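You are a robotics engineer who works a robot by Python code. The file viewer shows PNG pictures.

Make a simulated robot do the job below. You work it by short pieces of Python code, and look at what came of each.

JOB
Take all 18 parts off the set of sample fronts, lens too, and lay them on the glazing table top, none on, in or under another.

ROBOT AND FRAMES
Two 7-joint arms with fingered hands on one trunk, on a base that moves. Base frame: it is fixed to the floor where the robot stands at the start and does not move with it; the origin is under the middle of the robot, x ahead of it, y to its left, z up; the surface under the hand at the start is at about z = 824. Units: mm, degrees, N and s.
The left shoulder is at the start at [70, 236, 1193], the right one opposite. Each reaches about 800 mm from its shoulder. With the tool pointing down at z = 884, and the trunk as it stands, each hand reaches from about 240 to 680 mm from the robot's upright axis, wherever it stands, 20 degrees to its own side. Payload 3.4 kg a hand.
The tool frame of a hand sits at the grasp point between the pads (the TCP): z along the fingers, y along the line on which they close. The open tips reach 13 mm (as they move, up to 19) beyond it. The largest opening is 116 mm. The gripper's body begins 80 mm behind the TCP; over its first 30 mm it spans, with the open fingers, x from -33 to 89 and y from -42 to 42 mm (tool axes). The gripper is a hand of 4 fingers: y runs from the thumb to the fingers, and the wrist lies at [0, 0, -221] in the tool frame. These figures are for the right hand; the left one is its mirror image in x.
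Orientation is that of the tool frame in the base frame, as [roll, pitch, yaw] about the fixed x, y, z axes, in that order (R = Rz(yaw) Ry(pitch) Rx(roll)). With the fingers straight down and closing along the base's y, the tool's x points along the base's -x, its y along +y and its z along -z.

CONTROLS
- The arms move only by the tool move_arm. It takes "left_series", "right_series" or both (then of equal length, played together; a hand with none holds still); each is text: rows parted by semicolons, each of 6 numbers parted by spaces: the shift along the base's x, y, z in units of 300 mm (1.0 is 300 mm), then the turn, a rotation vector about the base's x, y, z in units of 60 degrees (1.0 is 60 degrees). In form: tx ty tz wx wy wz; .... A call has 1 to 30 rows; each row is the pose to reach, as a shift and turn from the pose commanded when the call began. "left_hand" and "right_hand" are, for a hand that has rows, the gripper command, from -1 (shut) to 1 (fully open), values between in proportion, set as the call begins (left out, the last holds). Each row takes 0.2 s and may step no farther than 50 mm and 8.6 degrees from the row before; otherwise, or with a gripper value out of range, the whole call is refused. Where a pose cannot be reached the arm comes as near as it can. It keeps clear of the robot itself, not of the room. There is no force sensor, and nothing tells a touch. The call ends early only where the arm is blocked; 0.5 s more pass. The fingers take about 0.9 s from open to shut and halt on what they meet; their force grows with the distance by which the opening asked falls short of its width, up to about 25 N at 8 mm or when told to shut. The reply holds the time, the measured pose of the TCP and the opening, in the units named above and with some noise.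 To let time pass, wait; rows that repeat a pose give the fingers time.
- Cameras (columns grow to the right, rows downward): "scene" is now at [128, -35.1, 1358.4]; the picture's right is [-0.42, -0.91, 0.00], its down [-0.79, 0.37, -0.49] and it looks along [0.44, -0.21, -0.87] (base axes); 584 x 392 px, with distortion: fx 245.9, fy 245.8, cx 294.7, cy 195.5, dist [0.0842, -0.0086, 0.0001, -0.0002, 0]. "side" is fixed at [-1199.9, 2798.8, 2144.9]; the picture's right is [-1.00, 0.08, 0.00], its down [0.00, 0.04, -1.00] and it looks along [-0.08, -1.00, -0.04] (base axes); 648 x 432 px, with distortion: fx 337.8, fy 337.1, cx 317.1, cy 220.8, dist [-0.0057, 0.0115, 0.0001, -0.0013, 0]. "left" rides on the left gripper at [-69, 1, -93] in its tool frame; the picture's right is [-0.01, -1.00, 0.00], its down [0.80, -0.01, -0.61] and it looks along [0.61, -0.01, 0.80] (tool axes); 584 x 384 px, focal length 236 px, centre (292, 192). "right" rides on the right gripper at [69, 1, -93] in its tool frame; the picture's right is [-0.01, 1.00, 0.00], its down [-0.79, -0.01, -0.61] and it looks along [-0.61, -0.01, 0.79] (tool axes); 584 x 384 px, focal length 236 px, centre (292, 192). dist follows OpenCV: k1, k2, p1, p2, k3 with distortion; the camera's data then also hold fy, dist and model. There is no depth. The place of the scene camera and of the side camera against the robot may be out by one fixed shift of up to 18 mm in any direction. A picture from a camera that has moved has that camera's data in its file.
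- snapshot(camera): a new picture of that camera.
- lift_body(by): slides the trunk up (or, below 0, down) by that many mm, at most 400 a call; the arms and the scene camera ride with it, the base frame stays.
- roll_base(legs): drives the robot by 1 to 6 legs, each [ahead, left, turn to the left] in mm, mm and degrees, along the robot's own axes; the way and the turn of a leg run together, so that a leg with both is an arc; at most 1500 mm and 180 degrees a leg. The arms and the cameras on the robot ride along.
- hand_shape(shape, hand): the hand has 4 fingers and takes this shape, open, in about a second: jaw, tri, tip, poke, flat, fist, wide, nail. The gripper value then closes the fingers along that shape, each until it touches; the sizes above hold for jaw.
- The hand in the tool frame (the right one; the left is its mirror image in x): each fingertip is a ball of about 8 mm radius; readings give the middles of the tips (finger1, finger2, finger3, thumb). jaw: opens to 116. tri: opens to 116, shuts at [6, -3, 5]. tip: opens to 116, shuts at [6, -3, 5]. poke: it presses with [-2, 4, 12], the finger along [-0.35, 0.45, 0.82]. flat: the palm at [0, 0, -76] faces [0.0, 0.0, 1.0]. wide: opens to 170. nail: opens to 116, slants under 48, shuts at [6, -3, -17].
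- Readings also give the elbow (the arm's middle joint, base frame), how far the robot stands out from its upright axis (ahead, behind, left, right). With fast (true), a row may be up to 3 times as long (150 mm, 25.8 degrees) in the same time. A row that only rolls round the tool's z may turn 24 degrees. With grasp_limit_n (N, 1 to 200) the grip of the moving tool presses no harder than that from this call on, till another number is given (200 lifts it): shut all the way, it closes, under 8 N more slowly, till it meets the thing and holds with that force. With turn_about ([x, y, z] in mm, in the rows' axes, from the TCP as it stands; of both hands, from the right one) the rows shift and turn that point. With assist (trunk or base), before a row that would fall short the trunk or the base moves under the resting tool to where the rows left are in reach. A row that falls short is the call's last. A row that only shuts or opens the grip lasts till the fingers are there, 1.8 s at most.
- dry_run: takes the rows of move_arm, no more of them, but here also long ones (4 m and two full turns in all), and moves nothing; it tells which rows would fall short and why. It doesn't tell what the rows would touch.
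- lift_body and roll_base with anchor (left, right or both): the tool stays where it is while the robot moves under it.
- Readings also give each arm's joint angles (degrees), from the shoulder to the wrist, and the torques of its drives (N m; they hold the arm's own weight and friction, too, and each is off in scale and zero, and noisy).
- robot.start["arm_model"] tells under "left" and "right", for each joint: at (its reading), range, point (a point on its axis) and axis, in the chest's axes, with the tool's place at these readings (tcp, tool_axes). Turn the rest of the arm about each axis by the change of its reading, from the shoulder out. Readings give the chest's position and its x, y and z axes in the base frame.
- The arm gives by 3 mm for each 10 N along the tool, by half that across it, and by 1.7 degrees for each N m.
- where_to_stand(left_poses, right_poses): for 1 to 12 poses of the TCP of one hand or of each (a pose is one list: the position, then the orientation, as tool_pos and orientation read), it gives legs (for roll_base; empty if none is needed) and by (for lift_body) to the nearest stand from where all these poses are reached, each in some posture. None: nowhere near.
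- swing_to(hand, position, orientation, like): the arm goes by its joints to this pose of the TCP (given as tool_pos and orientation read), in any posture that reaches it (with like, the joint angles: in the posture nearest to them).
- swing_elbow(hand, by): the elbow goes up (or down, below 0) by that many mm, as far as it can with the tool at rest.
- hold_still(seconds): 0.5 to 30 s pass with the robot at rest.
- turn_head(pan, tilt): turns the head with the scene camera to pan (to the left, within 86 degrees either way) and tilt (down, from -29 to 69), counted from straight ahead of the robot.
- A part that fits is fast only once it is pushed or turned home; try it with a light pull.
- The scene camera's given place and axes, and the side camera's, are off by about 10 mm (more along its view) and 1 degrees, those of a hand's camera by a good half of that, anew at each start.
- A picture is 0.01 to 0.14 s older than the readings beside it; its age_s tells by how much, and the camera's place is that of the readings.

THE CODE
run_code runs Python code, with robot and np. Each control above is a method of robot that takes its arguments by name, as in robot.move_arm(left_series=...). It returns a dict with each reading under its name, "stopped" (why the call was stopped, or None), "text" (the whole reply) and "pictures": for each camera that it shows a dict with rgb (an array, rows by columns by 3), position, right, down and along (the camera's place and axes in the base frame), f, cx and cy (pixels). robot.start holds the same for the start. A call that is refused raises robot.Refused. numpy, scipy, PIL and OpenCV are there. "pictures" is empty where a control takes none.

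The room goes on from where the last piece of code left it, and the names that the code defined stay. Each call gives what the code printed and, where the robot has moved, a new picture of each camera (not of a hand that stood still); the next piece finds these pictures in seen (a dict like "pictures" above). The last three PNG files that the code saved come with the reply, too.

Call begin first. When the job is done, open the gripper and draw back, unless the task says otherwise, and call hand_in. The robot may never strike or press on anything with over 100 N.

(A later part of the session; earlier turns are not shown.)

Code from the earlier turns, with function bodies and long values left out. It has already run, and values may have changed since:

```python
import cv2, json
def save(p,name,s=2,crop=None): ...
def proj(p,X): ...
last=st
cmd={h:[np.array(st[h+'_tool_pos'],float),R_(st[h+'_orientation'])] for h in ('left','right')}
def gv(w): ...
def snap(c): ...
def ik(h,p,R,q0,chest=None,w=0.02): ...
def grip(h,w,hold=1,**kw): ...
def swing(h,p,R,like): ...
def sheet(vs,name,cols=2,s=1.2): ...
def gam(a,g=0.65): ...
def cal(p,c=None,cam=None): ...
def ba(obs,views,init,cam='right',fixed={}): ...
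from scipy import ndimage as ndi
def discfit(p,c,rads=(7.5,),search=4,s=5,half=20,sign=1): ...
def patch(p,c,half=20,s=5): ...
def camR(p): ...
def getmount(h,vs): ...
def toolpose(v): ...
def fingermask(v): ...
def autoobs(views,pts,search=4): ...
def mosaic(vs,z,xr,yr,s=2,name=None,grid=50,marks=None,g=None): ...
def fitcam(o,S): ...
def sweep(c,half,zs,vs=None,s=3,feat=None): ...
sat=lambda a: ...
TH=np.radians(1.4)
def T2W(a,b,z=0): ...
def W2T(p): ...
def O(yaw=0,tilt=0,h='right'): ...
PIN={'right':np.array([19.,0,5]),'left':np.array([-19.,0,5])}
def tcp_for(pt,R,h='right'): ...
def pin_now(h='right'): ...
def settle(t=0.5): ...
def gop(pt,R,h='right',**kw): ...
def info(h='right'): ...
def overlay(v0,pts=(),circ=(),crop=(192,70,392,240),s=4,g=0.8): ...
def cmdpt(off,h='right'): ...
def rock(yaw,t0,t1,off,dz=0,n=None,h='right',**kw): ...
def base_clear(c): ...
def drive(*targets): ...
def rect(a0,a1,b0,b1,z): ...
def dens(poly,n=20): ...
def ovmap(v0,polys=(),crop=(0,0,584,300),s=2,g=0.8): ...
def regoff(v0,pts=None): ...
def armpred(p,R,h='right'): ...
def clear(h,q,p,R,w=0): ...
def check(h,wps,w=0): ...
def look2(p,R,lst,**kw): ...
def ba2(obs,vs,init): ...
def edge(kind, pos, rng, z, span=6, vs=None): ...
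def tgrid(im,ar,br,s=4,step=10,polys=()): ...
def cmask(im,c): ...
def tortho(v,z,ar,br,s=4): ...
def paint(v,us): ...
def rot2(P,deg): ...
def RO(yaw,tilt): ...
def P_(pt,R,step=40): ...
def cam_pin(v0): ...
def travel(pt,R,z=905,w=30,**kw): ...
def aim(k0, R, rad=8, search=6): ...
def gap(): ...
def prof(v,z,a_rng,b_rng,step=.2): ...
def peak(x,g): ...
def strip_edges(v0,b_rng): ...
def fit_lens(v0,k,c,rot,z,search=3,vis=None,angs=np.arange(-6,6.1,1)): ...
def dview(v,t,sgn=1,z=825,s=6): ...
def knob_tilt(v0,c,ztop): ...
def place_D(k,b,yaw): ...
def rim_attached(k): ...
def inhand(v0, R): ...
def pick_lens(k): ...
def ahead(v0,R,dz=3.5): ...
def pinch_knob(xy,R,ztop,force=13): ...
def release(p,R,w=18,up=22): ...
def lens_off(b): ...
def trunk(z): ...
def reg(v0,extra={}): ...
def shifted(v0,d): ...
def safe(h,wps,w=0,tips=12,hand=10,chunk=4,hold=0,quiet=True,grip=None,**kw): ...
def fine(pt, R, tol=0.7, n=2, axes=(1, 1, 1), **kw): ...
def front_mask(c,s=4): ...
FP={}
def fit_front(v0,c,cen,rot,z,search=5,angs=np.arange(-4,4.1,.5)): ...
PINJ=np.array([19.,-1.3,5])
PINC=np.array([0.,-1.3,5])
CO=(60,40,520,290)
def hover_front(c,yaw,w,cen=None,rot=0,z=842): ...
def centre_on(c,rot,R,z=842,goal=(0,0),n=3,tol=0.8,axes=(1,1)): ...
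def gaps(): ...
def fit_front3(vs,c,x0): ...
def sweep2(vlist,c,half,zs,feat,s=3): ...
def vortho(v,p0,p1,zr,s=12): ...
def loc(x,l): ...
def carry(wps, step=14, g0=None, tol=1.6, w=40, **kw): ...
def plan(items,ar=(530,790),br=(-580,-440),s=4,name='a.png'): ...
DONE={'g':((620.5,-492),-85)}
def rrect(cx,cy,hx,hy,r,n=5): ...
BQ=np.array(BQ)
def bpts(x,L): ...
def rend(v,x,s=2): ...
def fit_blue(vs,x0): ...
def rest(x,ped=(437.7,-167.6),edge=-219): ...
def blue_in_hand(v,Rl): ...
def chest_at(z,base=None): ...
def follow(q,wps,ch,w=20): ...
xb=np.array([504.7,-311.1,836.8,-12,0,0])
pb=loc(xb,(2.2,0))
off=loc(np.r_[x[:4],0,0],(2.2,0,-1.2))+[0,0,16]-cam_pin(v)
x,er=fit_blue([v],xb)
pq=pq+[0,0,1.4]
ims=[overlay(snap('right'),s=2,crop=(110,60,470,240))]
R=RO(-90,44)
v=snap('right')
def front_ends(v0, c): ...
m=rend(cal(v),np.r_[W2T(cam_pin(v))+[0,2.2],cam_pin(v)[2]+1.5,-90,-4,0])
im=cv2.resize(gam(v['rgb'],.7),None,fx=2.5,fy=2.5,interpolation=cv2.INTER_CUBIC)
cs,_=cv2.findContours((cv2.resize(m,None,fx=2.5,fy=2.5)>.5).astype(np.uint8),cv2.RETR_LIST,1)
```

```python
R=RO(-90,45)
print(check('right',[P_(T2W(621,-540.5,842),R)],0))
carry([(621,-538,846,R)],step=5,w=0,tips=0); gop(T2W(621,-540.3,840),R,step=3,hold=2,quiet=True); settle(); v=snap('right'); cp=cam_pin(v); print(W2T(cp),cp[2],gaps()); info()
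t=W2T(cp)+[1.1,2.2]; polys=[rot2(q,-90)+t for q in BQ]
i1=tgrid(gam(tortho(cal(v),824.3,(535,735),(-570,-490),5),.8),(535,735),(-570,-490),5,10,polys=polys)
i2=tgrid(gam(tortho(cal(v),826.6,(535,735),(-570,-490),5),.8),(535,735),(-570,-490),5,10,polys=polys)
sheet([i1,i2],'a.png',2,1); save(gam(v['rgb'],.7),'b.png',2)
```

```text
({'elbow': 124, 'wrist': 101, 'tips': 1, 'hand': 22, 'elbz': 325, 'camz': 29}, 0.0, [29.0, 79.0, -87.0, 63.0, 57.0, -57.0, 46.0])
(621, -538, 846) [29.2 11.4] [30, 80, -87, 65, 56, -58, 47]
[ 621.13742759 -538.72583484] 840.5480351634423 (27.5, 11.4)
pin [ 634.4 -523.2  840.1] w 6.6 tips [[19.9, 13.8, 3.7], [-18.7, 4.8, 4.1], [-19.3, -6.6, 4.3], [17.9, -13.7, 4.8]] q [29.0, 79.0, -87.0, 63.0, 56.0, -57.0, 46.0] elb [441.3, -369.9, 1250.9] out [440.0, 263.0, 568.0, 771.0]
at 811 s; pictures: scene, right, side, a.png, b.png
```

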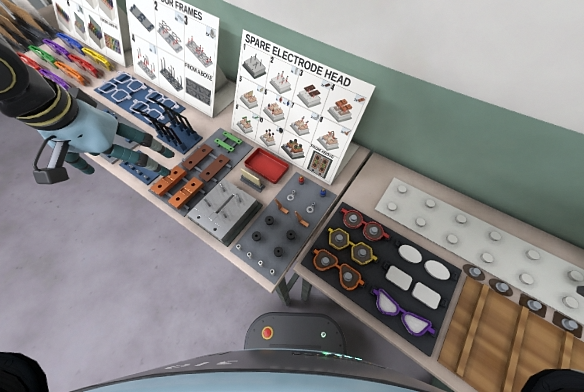

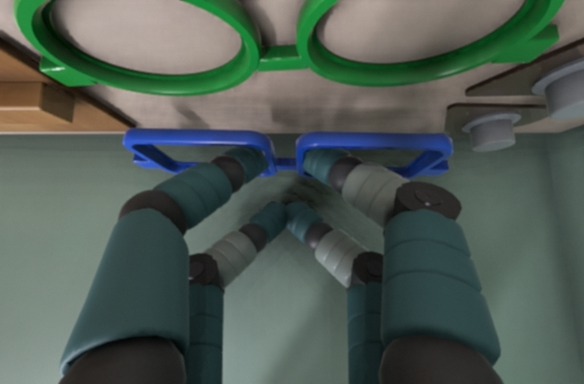

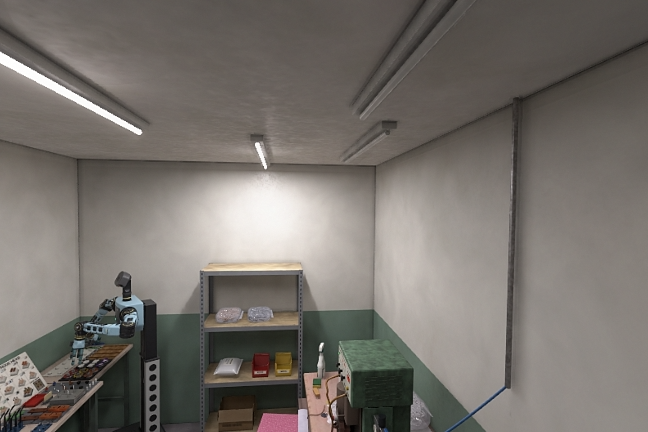

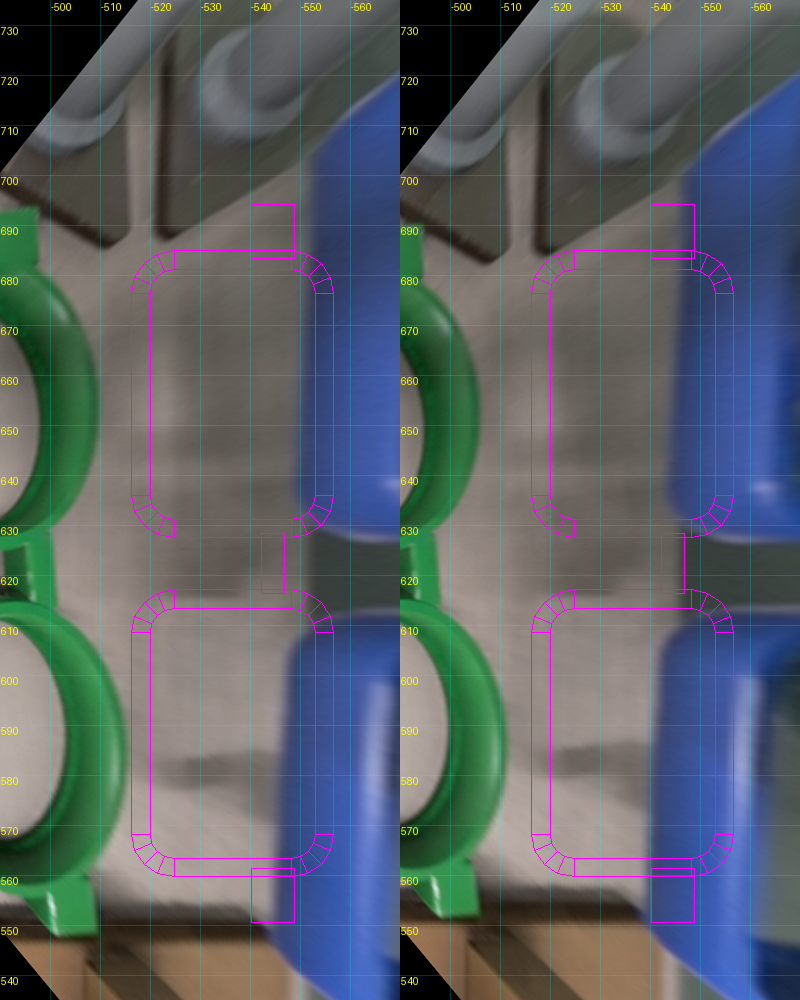

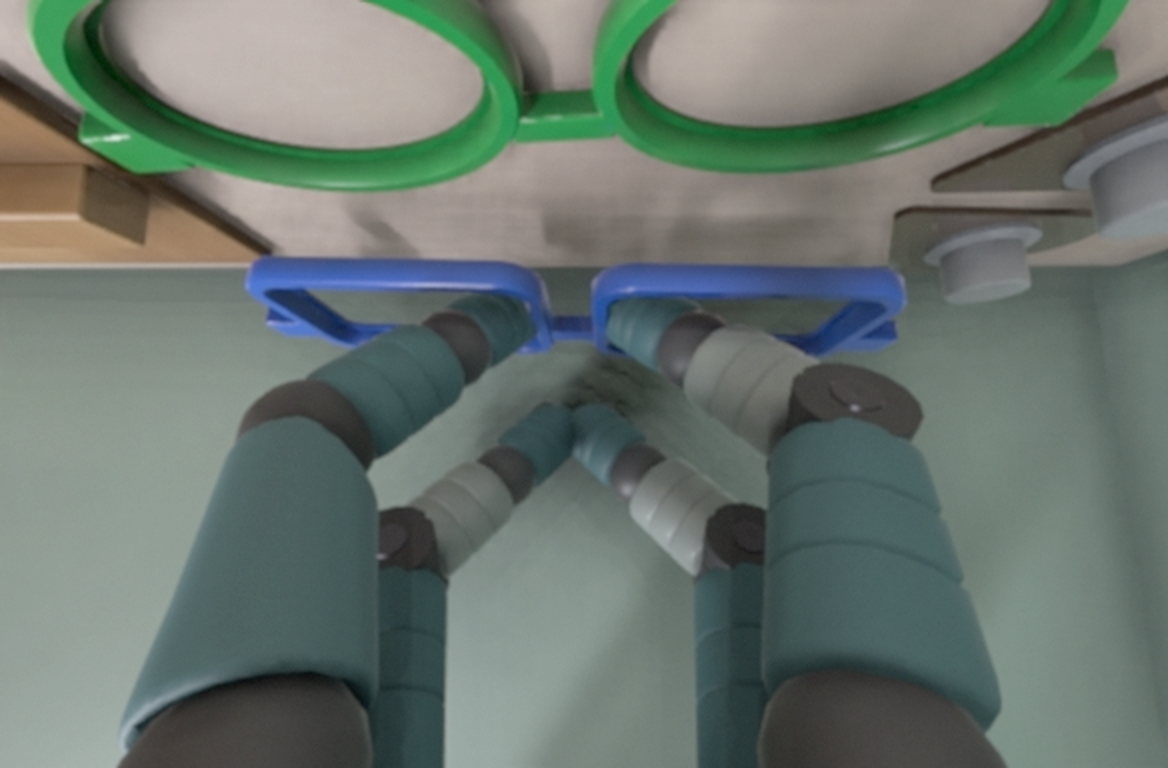

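```python
tg=T2W(620.4,-541.6,830.3)
gop(tg,R,step=2.5,hold=2,quiet=True); v1=snap('right'); print(W2T(cam_pin(v1)),cam_pin(v1)[2],gaps())
grip('right',25,hold=4); v2=snap('right'); info()
gop(tg+[0,0,7],R,step=3,quiet=True); gop(tg+T2W(0,6,24),R,step=6,quiet=True); gop(tg+T2W(0,25,50),RO(-90,25),step=15,hold=1,quiet=True); settle(); v3=snap('right')
sheet([overlay(x,s=2,crop=(0,0,584,240)) for x in (v1,v2,v3)],'a.png',1,1)
x,er=fit_blue([v3],[621,-538.5,824.1,-90,0,0]); print(x.round(1),er)
```

```text
[ 620.66876419 -539.38959307] 831.5805844442574 (27.5, 11.4)
pin [ 633.9 -521.8  831.1] w 25.9 tips [[19.3, 21.8, 3.3], [-18.7, 23.3, 5.9], [-19.1, -23.3, 5.9], [18.4, -21.0, 5.2]] q [28.0, 77.0, -87.0, 60.0, 56.0, -56.0, 47.0] elb [442.9, -364.6, 1250.6] out [440.0, 263.0, 569.0, 781.0]
[ 6.220e+02 -5.377e+02  8.219e+02 -8.800e+01  7.000e-01 -5.000e-01] 0.13544257380911656
at 818 s; pictures: scene, right, side, a.png
```

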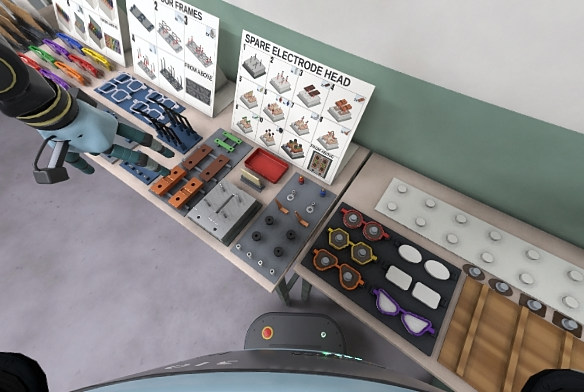

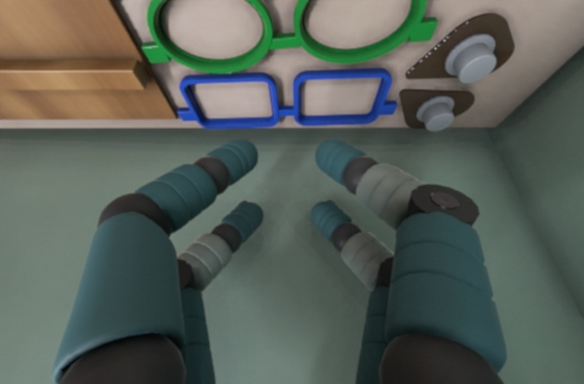

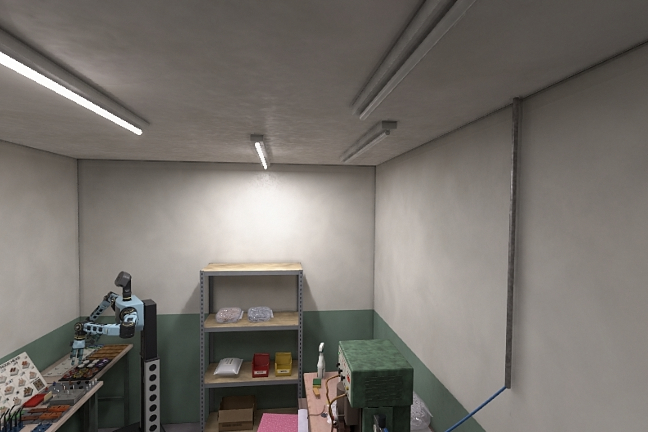

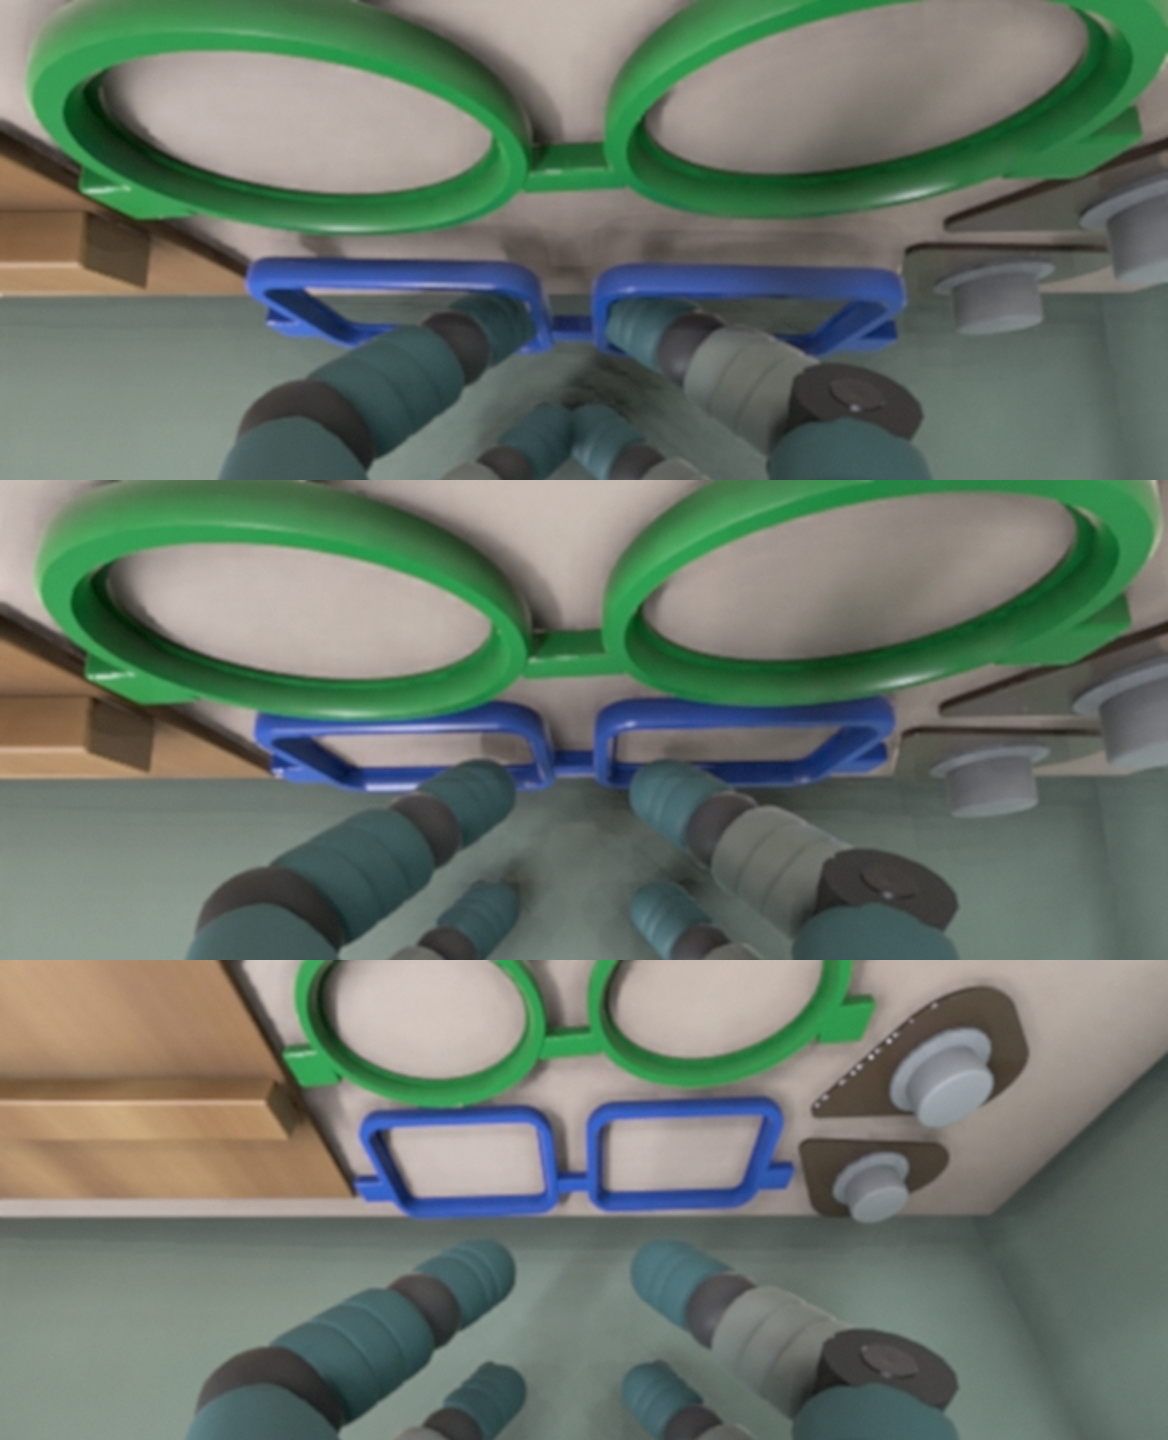

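```python
WB=-573; DONE['b']=((622,-537.7),-88)
safe('right',[P_(T2W(640,-495,900),RO(-60,5),25),P_(T2W(680,-490,900),RO(-20,0),25)],w=25,hold=1,hand=5,tips=5); settle(); v=snap('right')
save(tgrid(gam(tortho(cal(v),825,(535,770),(-575,-440),5),.8),(535,770),(-575,-440),5,10),'a.png',1); info()
def contacts(c,y=19,r=7.4):
    P=FP[c]; o=[]
    for s in (1,-1):
        Q=P[np.abs(P[:,1]-s*y)<r]; d=np.sqrt(r*r-(Q[:,1]-s*y)**2); o.append(((Q[:,0]+d).max(),(Q[:,0]-d).min()))
    return np.round(o,1)
for c in 'gproy': print(c,contacts(c).tolist(),FP[c].mean(0).round(1))
tpl=np.zeros((900,640,3),np.uint8)
for i,c in enumerate('proy'):
    for u in FP[c]: cv2.circle(tpl,(int(320-u[1]*4),int(115+i*225-u[0]*4)),1,(200,200,200),-1)
    cv2.line(tpl,(0,115+i*225),(640,115+i*225),(255,255,0),1)
save(tpl,'b.png',1)
```

```text
pin [ 693.3 -472.3  900.2] w 25.5 tips [[19.3, 21.8, 3.3], [-19.2, 21.1, 5.7], [-18.1, -20.8, 4.9], [18.4, -21.0, 5.2]] q [40.0, 73.0, -78.0, 24.0, 120.0, -64.0, -94.0] elb [465.8, -344.1, 1248.4] out [440.0, 263.0, 567.0, 798.0]
g [[27.3, -26.8], [27.3, -27.0]] [ 1.8 -3.2]
p [[23.9, -26.8], [24.3, -26.5]] [ 2.8 -1.1]
r [[33.1, -32.6], [33.5, -32.6]] [ 2.6 -0.4]
o [[32.9, -26.9], [32.9, -26.5]] [ 4.3 -0.5]
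y [[16.0, -34.1], [32.6, -34.0]] [ 0.9 -1.6]
at 823 s; pictures: scene, right, side, a.png, b.png
```

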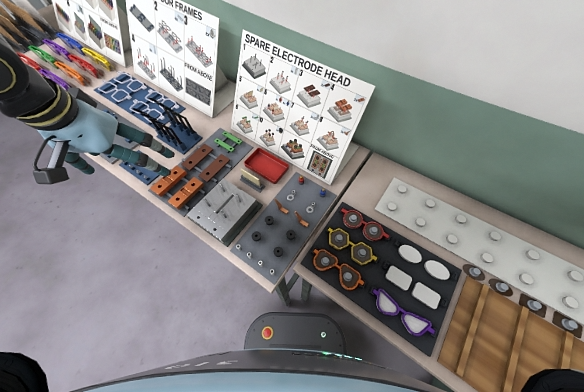

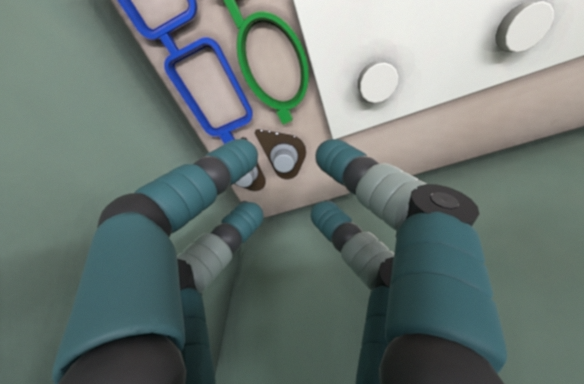

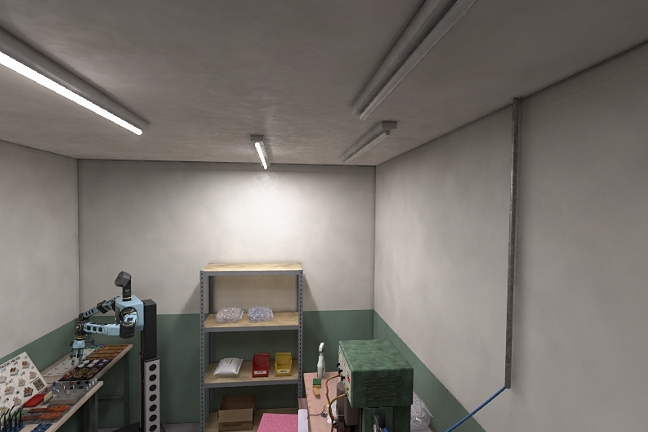

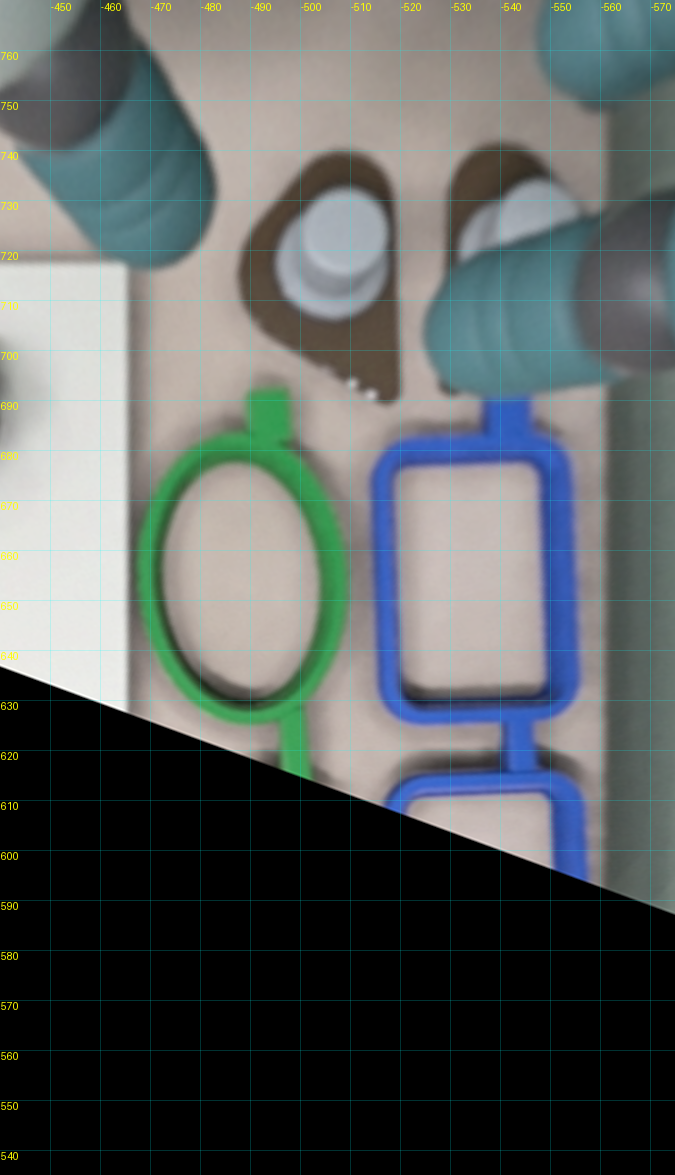

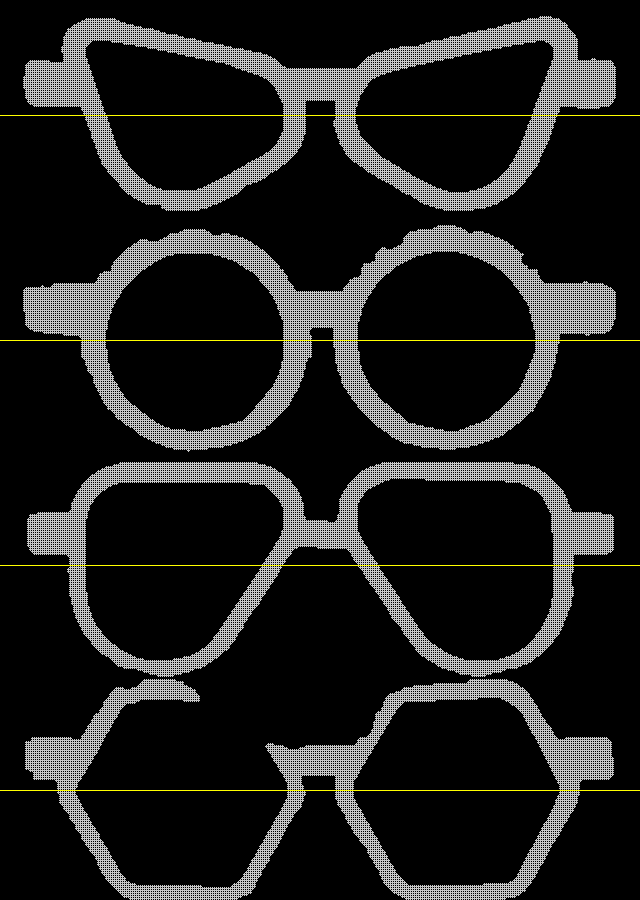

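```python
travel(T2W(520,-300,905),RO(30,0),w=30)
trunk(1372)
PIN['right']=PINC
ff,R,v=hover_front('p',90,48); info()
p=T2W(*(ff[1]+[-1.3,0]),858); gop(p,R,step=8,hold=1,quiet=True,grip=gv(48))
ff=centre_on('p',0,R,z=841,goal=(-1.3,0)); settle(); v=snap('right'); print(cam_pin(v),cmdpt(PINC)); save(overlay(v,s=2,crop=CO),'a.png',1)
```

```text
chest [68.1, -25.5, 1367.3] pin [ 527.7 -287.   951.9]
front (0.85, array([ 362.25697381, -133.40903876]), -0.5) map [ 361.8 -133.4]
pin [ 364.6 -123.5  881.6] w 78.5 tips [[19.3, 46.8, 5.2], [-18.8, 46.5, 4.2], [-18.8, -46.7, 4.8], [18.0, -46.9, 5.5]] q [22.0, 75.0, -88.0, 133.0, 28.0, -61.0, -71.0] elb [436.4, -370.0, 1280.0] out [439.0, 263.0, 569.0, 557.0]
  centre 0.84 0.0 [1. 0.]
  centre 0.84 -0.5 [-0.5  0.5]
[ 365.64308122 -124.18358907  858.41247384] [ 365.10839936 -124.52581753  858.        ]
at 836 s; pictures: scene, right, left, side, a.png
```

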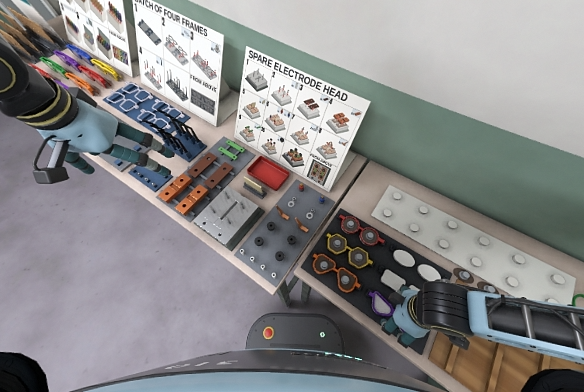

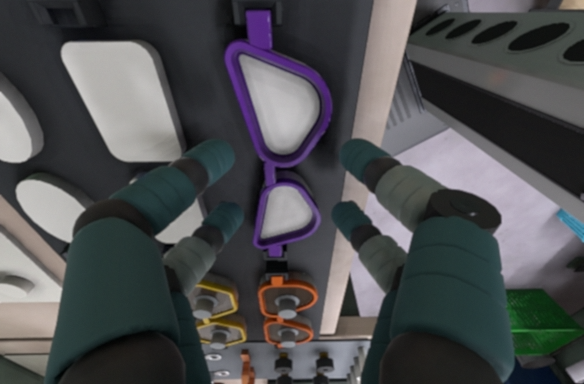

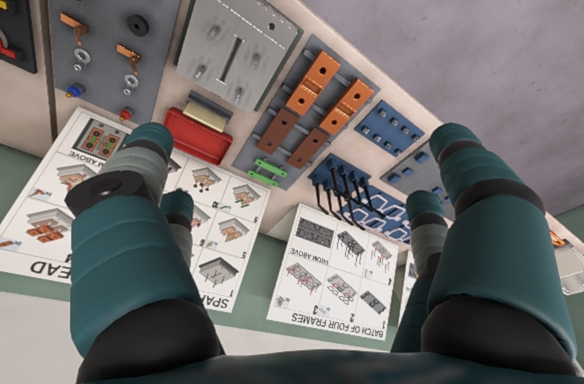

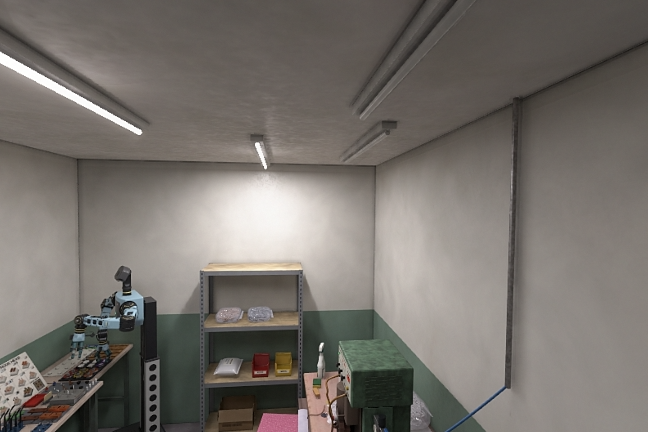

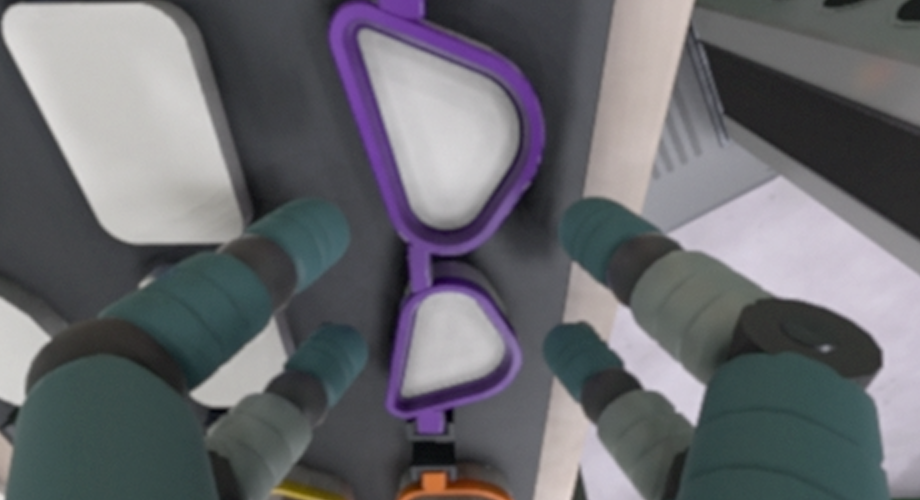

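```python
def lower_close(R,z=838.8,force=6,lifts=(3,7,13)):
    p=cmdpt(PIN['right']); settle(); zo=p[2]-(cam_pin(snap('right'))[2]+pin_now()[2])/2; p[2]=z+np.clip(zo,-2,2)
    gop(p+[0,0,5],R,step=5,quiet=True); gop(p,R,step=2,hold=2,quiet=True); settle(); v=snap('right'); print('down',cam_pin(v).round(1),pin_now().round(1),p.round(1)); ims=[overlay(v,s=2,crop=CO)]
    grip('right',0,hold=4,grasp_limit_n=force); settle(); g0=np.array(gaps()); print('closed',g0,last['right_fingertips']); ims.append(overlay(snap('right'),s=2,crop=CO))
    for dz in lifts:
        gop(p+[0,0,dz],R,step=2.5,hold=1,quiet=True); print(dz,gaps())
        if np.abs(np.array(gaps())-g0).max()>2.5: print('grip changed'); break
        if dz==lifts[1]: ims.append(overlay(snap('right'),s=2,crop=CO))
    settle(); ims.append(overlay(snap('right'),s=2,crop=CO)); sheet(ims,'a.png',2,.8); return p
p=lower_close(R)
```

```text
down [ 364.8 -124.3  839.1] [ 365.  -123.2  838. ] [ 365.1 -124.5  839.2]
closed [46.6 46.8] [[18.9, 23.0, 5.1], [-19.3, 23.4, 5.0], [-18.9, -23.4, 4.1], [18.0, -23.6, 4.0]]
3 (46.6, 46.8)
7 (46.6, 46.8)
13 (46.6, 46.8)
at 845 s; pictures: scene, right, side, a.png
```

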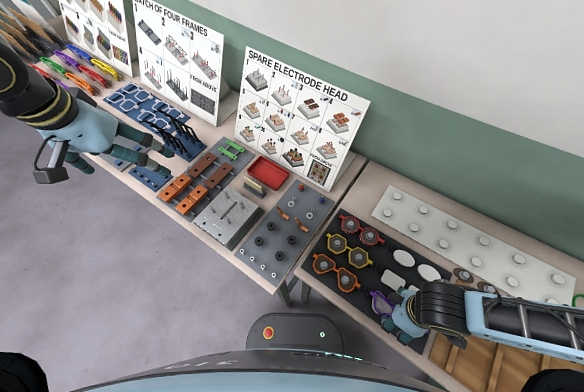

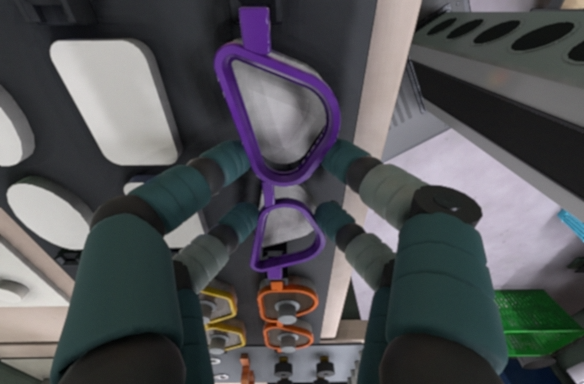

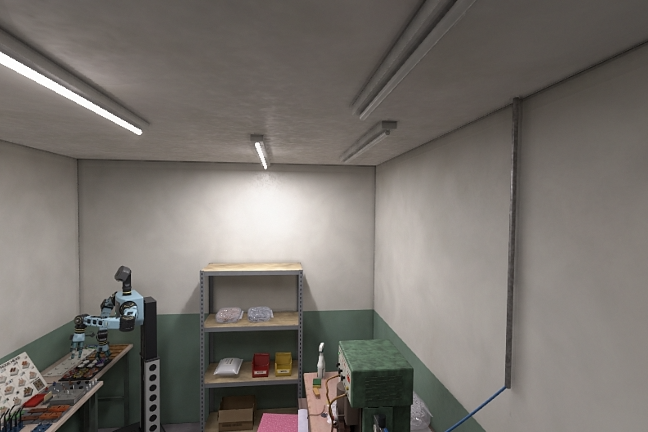

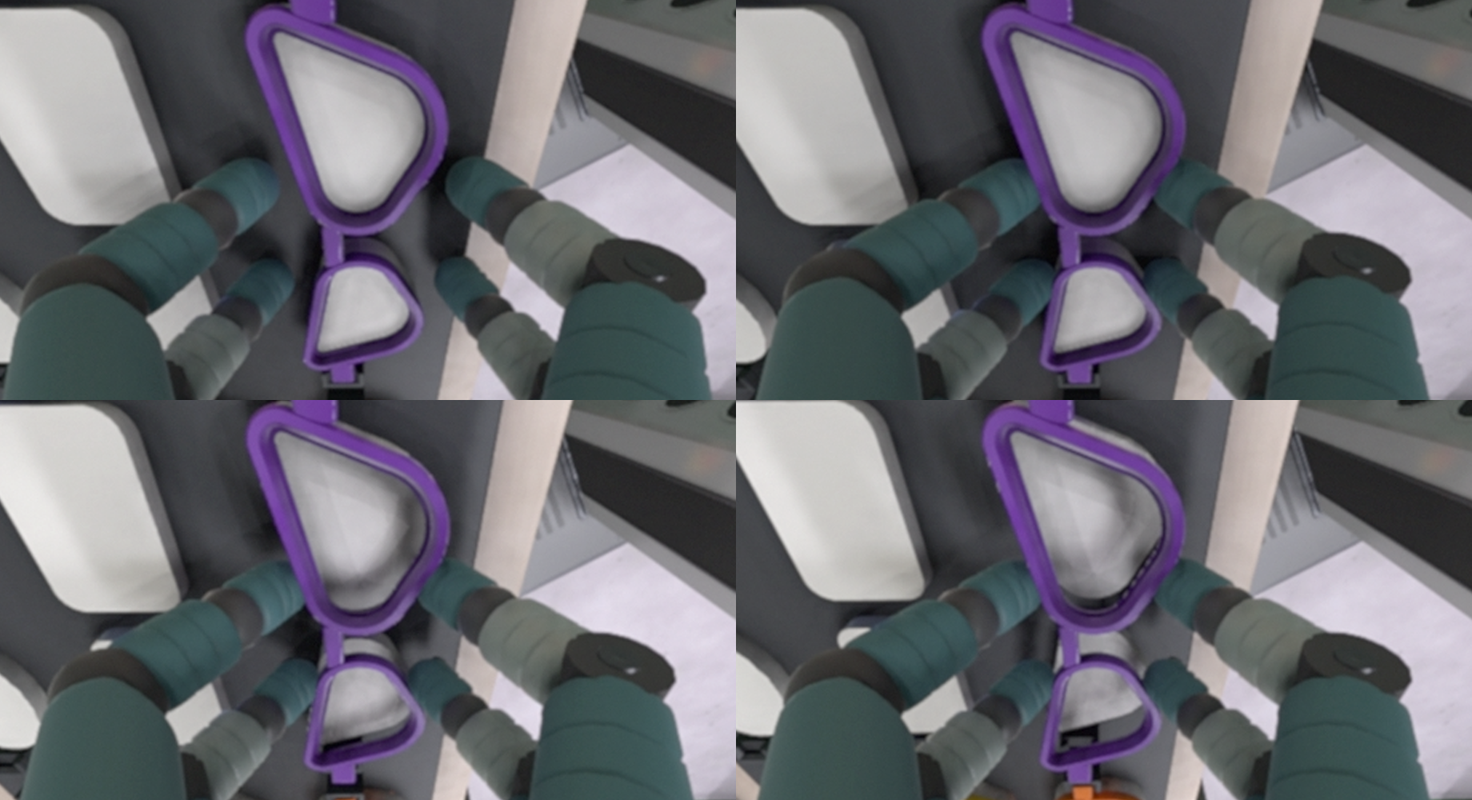

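```python
def to_rails(phi=-10,yaw0=90,via=(),w_open=48,zr=834.8,a=503):
    t=W2T(cmdpt(PINC)); Rr=RO(yaw0+phi,0)
    carry([(t[0],t[1],862,cmd['right'][1])],step=5)
    carry(list(via)+[(a,-312,858,Rr)],step=14)
    gop(T2W(a,-312,843),Rr,step=5,hold=1,quiet=True); off=fine(T2W(a,-312,843),Rr,n=1); p=T2W(a,-312,zr)+np.clip(off,-2,2)
    gop(p,Rr,step=2,hold=2,quiet=True); v=snap('right'); print('down',W2T(cam_pin(v)).round(1),cam_pin(v)[2].round(1),gaps()); ims=[overlay(v,s=2,crop=CO)]
    grip('right',w_open,hold=4); ims.append(overlay(snap('right'),s=2,crop=CO))
    gop(p+[0,0,8],Rr,step=4,quiet=True); gop(p+[0,0,45],Rr,step=12,hold=1,quiet=True); settle(); v=snap('right'); ims.append(overlay(v,s=2,crop=CO)); sheet(ims,'a.png',3,.6); return v
v=to_rails(via=[(440,-230,862,RO(85,0))]); ff=fit_front(v,'p',(504,-312),-10,836.5); print(ff); info()
PIN['right']=PINJ
for z in (1320,1367):
    W=[P_(T2W(503,-312,835),RO(-10,42)),P_(T2W(503,-312,862),RO(-10,42)),P_(T2W(650,-250,862),RO(0,42)),P_(T2W(735,55,860),RO(0,45)),P_(T2W(748,57,831),RO(0,45))]
    ch=chest_at(z); q,e=ik('right',*W[0][:2],np.array([21,90,-102,119,-22,-60,60.]),ch); print(z,follow(q,W,ch))
```

```text
(np.float64(361.9569738123884), np.float64(-133.40903875580693), 862) [46.6 46.8] [24, 72, -91, 128, 26, -58, -70]
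(440, -230, 862) [46.6 46.2] [24, 89, -89, 120, 43, -39, -87]
(503, -312, 858) [46.6 46.2] [23, 94, -88, 105, 68, -27, -111]
down [ 503.4 -312. ] 835.6 (47.6, 46.2)
(0.82, array([ 503.5, -312. ]), -9.5)
pin [ 510.7 -299.9  881. ] w 47.1 tips [[19.0, 32.1, 4.3], [-18.5, 32.5, 4.6], [-18.7, -32.0, 4.5], [18.9, -31.9, 5.5]] q [23.0, 98.0, -86.0, 109.0, 70.0, -28.0, -113.0] elb [418.2, -406.1, 1380.4] out [439.0, 263.0, 568.0, 571.0]
1320 ({'elb': 84, 'wri': 122, 'elbz': 231, 'lim': 18, 'q6': 42}, 0.0, [[20, 90, -103, 120, -26, -62, 60], [21, 95, -102, 126, -25, -62, 58], [32, 88, -89, 108, -5, -42, 31], [51, 35, -83, 71, 13, -61, 7], [50, 30, -84, 59, 12, -55, 7]])
1367 ({'elb': 96, 'wri': 122, 'elbz': 264, 'lim': 29, 'q6': 41}, 0.0, [[19, 80, -103, 109, -26, -62, 64], [19, 86, -103, 115, -26, -62, 62], [33, 80, -94, 99, -11, -41, 38], [50, 29, -89, 59, 12, -54, 12], [49, 21, -89, 42, 12, -45, 12]])
at 859 s; pictures: scene, right, side, a.png
```

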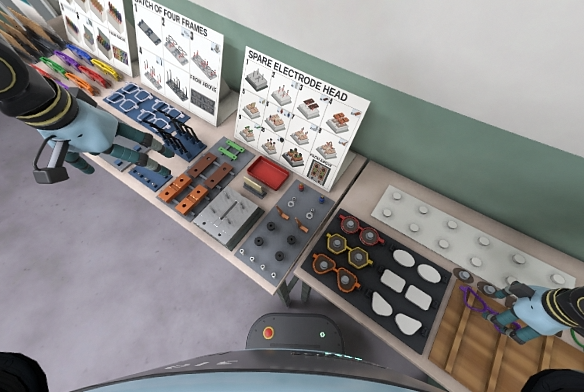

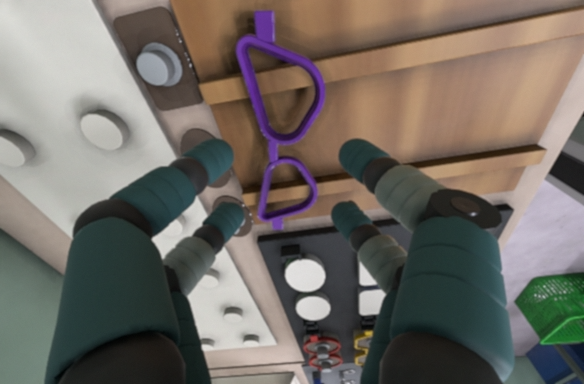

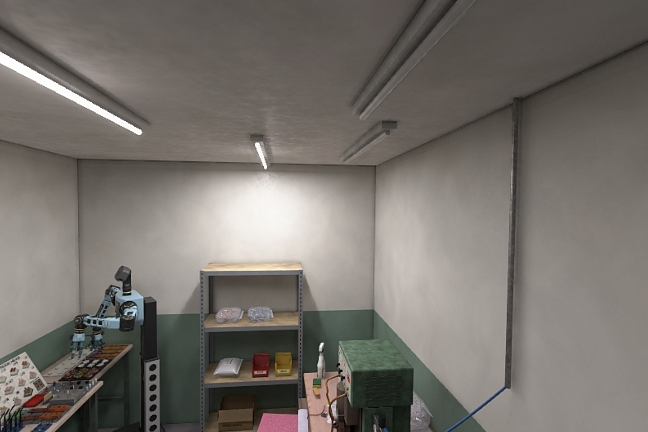

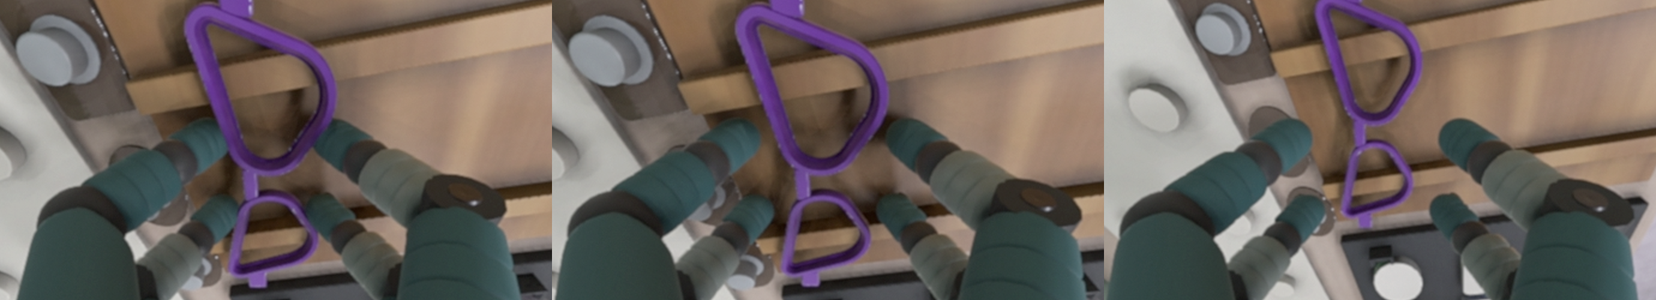

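```python
trunk(1320)
def slant_over(cen,rot,tilt=43,w=25):
    PIN['right']=PINJ; R=RO(rot,tilt)
    W=[(cmd['right'][0],cmd['right'][1]),P_(T2W(515,-320,888),RO(45,0)),P_(T2W(510,-330,885),RO(0,0)),P_(T2W(505,-335,880),RO(-30,15)),P_(T2W(505,-320,875),RO(-25,35)),P_(T2W(cen[0],cen[1],868),R)]
    m,em,qs=follow(np.array(last['right_joint angles']),W,None); print(m,em,qs[-1]); assert m['lim']>5 and em<1 and m['q6']>8
    safe('right',W[1:],w=50,hold=1,grip=gv(w)); settle(); info(); return R
def draw_front(v0,c,cen,rot,z,s=2.5,crop=(90,20,490,260),pts=()):
    v=cal(v0); im=cv2.resize(gam(v['rgb'],.7),None,fx=s,fy=s,interpolation=cv2.INTER_CUBIC); m=np.zeros(im.shape[:2],np.uint8); Q=rot2(FP[c],rot)+cen
    for dz in (-2,-1,0,1,2):
        X=np.c_[Q[:,0]*np.cos(TH)-Q[:,1]*np.sin(TH),Q[:,0]*np.sin(TH)+Q[:,1]*np.cos(TH),Q[:,0]*0+z+dz]; u=np.nan_to_num((proj(v,X)+.5)*s).astype(int); ok=(u[:,0]>=0)&(u[:,0]<m.shape[1])&(u[:,1]>=0)&(u[:,1]<m.shape[0]); m[u[ok,1],u[ok,0]]=1
    m=cv2.morphologyEx(m,cv2.MORPH_CLOSE,np.ones((5,5),np.uint8)); cs,_=cv2.findContours(m,cv2.RETR_LIST,1); cv2.drawContours(im,cs,-1,(255,255,0),1)
    return im[int(crop[1]*s):int(crop[3]*s),int(crop[0]*s):int(crop[2]*s)]
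cen,rot=ff[1],ff[2]
R=slant_over(cen,rot); v=snap('right'); print(fit_front(v,'p',cen,rot,836.5)); i1=draw_front(v,'p',cen,rot,836.5)
pb=T2W(*(cen+rot2(np.array([[-0.5,0]]),rot)[0]),835.2)
gop(pb+[0,0,15],R,step=6,hold=1,quiet=True); off=fine(pb+[0,0,15],R,n=1); print(off); v=snap('right'); i2=draw_front(v,'p',cen,rot,836.5); sheet([i1,i2],'a.png',1,1)
```

```text
chest [67.8, -25.4, 1320.5] pin [ 508.  -318.2  890.3]
{'elb': 67, 'wri': 182, 'elbz': 388, 'lim': 15, 'q6': 32} 0.1 [40, 97, -121, 126, -27, -62, 56]
pin [ 511.6 -297.8  868.6] w 24.6 tips [[18.9, 20.1, 3.7], [-19.3, 20.6, 5.0], [-19.0, -20.8, 4.2], [19.2, -20.3, 5.5]] q [35.0, 97.0, -117.0, 126.0, -27.0, -62.0, 58.0] elb [404.8, -411.6, 1319.3] out [440.0, 263.0, 568.0, 576.0]
(0.95, array([ 504.5, -312. ]), -9.5)
[-0.28341289 -1.2643188   0.57764801]
at 872 s; pictures: scene, right, left, side, a.png
```

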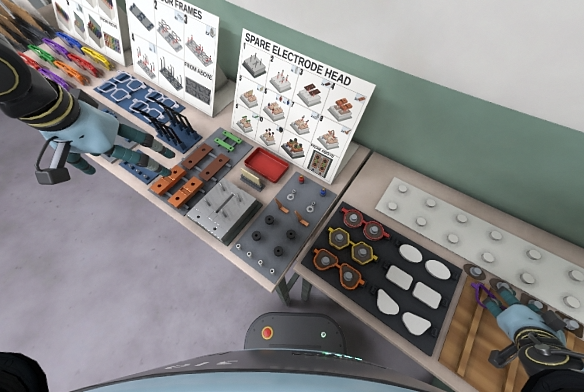

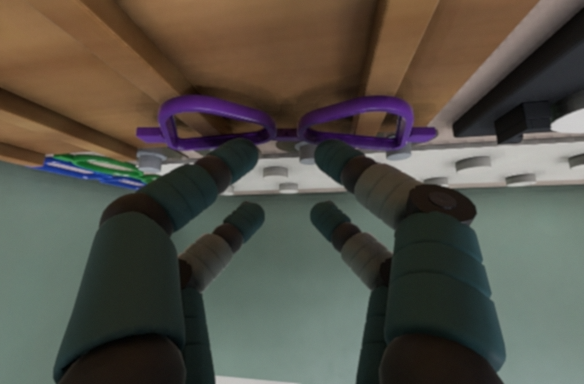

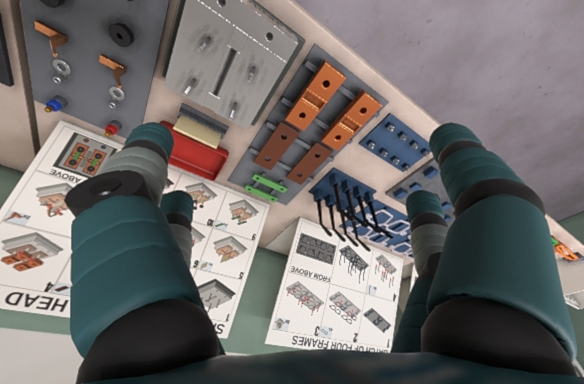

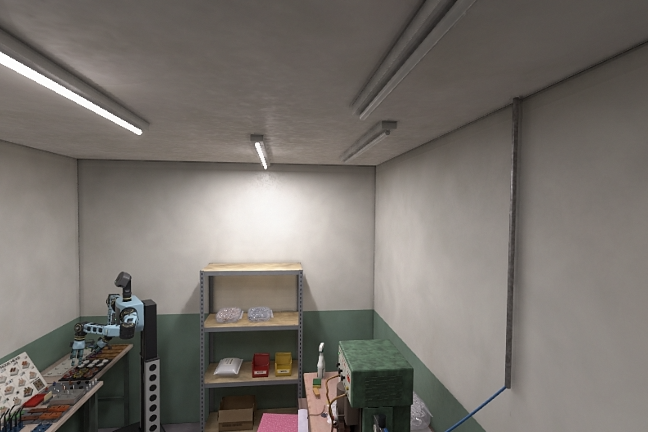

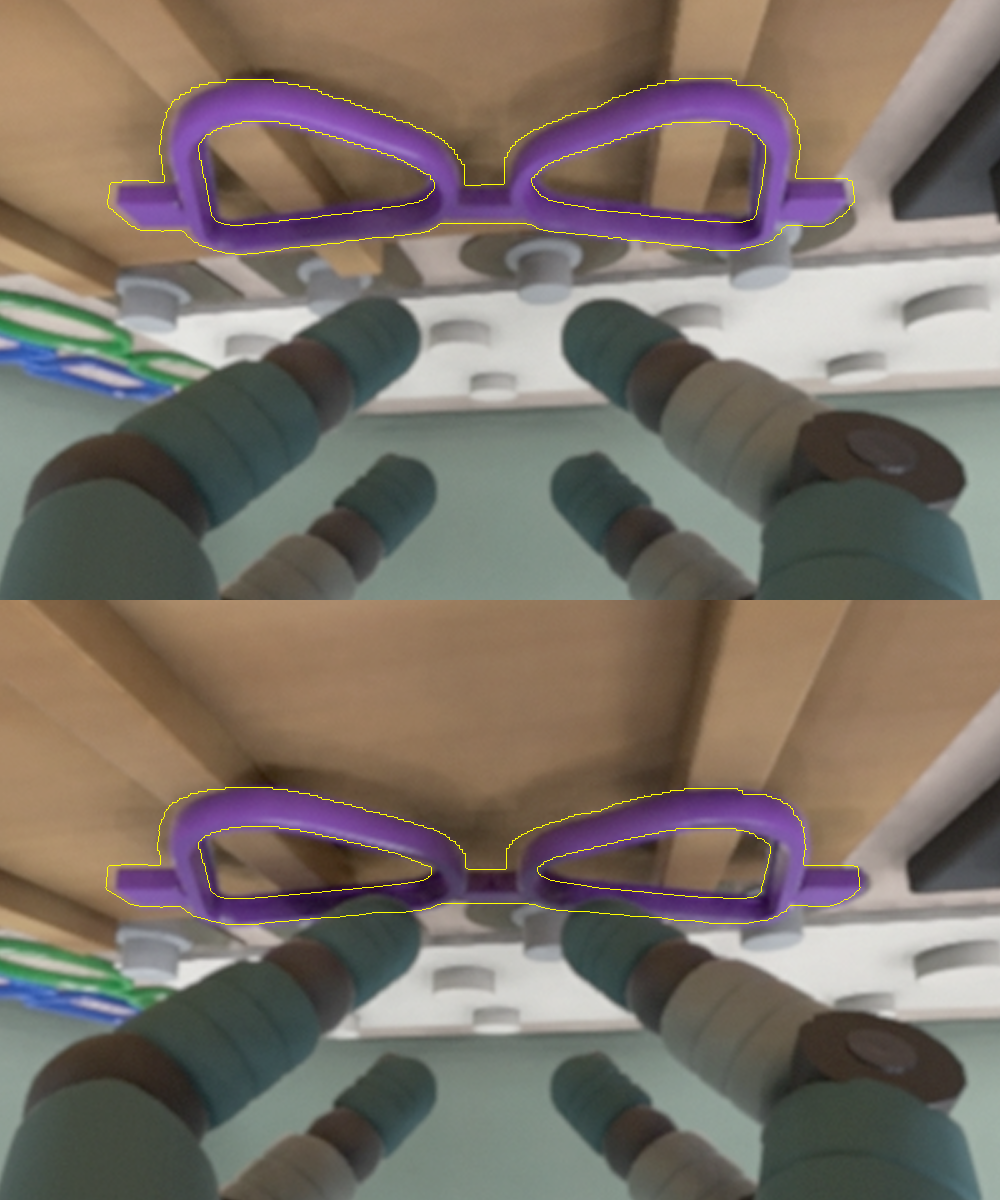

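```python
def inner_close(pq,R,force=9):
    gop(pq+[0,0,6],R,step=4,quiet=True); gop(pq,R,step=2,hold=2,quiet=True); settle(); v=snap('right'); print('down',W2T(cam_pin(v)).round(1),cam_pin(v)[2].round(1),pin_now()[2].round(1),last['right_fingertips'])
    C_=(110,60,470,240); ims=[overlay(v,s=2,crop=C_,g=.65)]
    grip('right',0,hold=4,grasp_limit_n=force); settle(); g0=gap(); print('closed',gaps()); ims.append(overlay(snap('right'),s=2,crop=C_,g=.65))
    for dz in (5,14):
        gop(pq+[0,0,dz],R,step=3,hold=1,quiet=True); settle(); print(dz,gaps()); ims.append(overlay(snap('right'),s=2,crop=C_,g=.65))
        if abs(gap()-g0)>3: break
    sheet(ims,'a.png',2,1.1)
pq=pb+off+T2W(0.8,0.5,-0.4); inner_close(pq,R)
```

```text
down [ 503.7 -312.4] 836.1 835.4 [[18.9, 20.1, 3.7], [-19.3, 20.6, 5.0], [-19.0, -20.8, 4.2], [19.2, -20.3, 5.5]]
closed (32.2, 11.6)
5 (29.7, 11.6)
14 (12.4, 11.3)
at 881 s; pictures: scene, right, side, a.png
```

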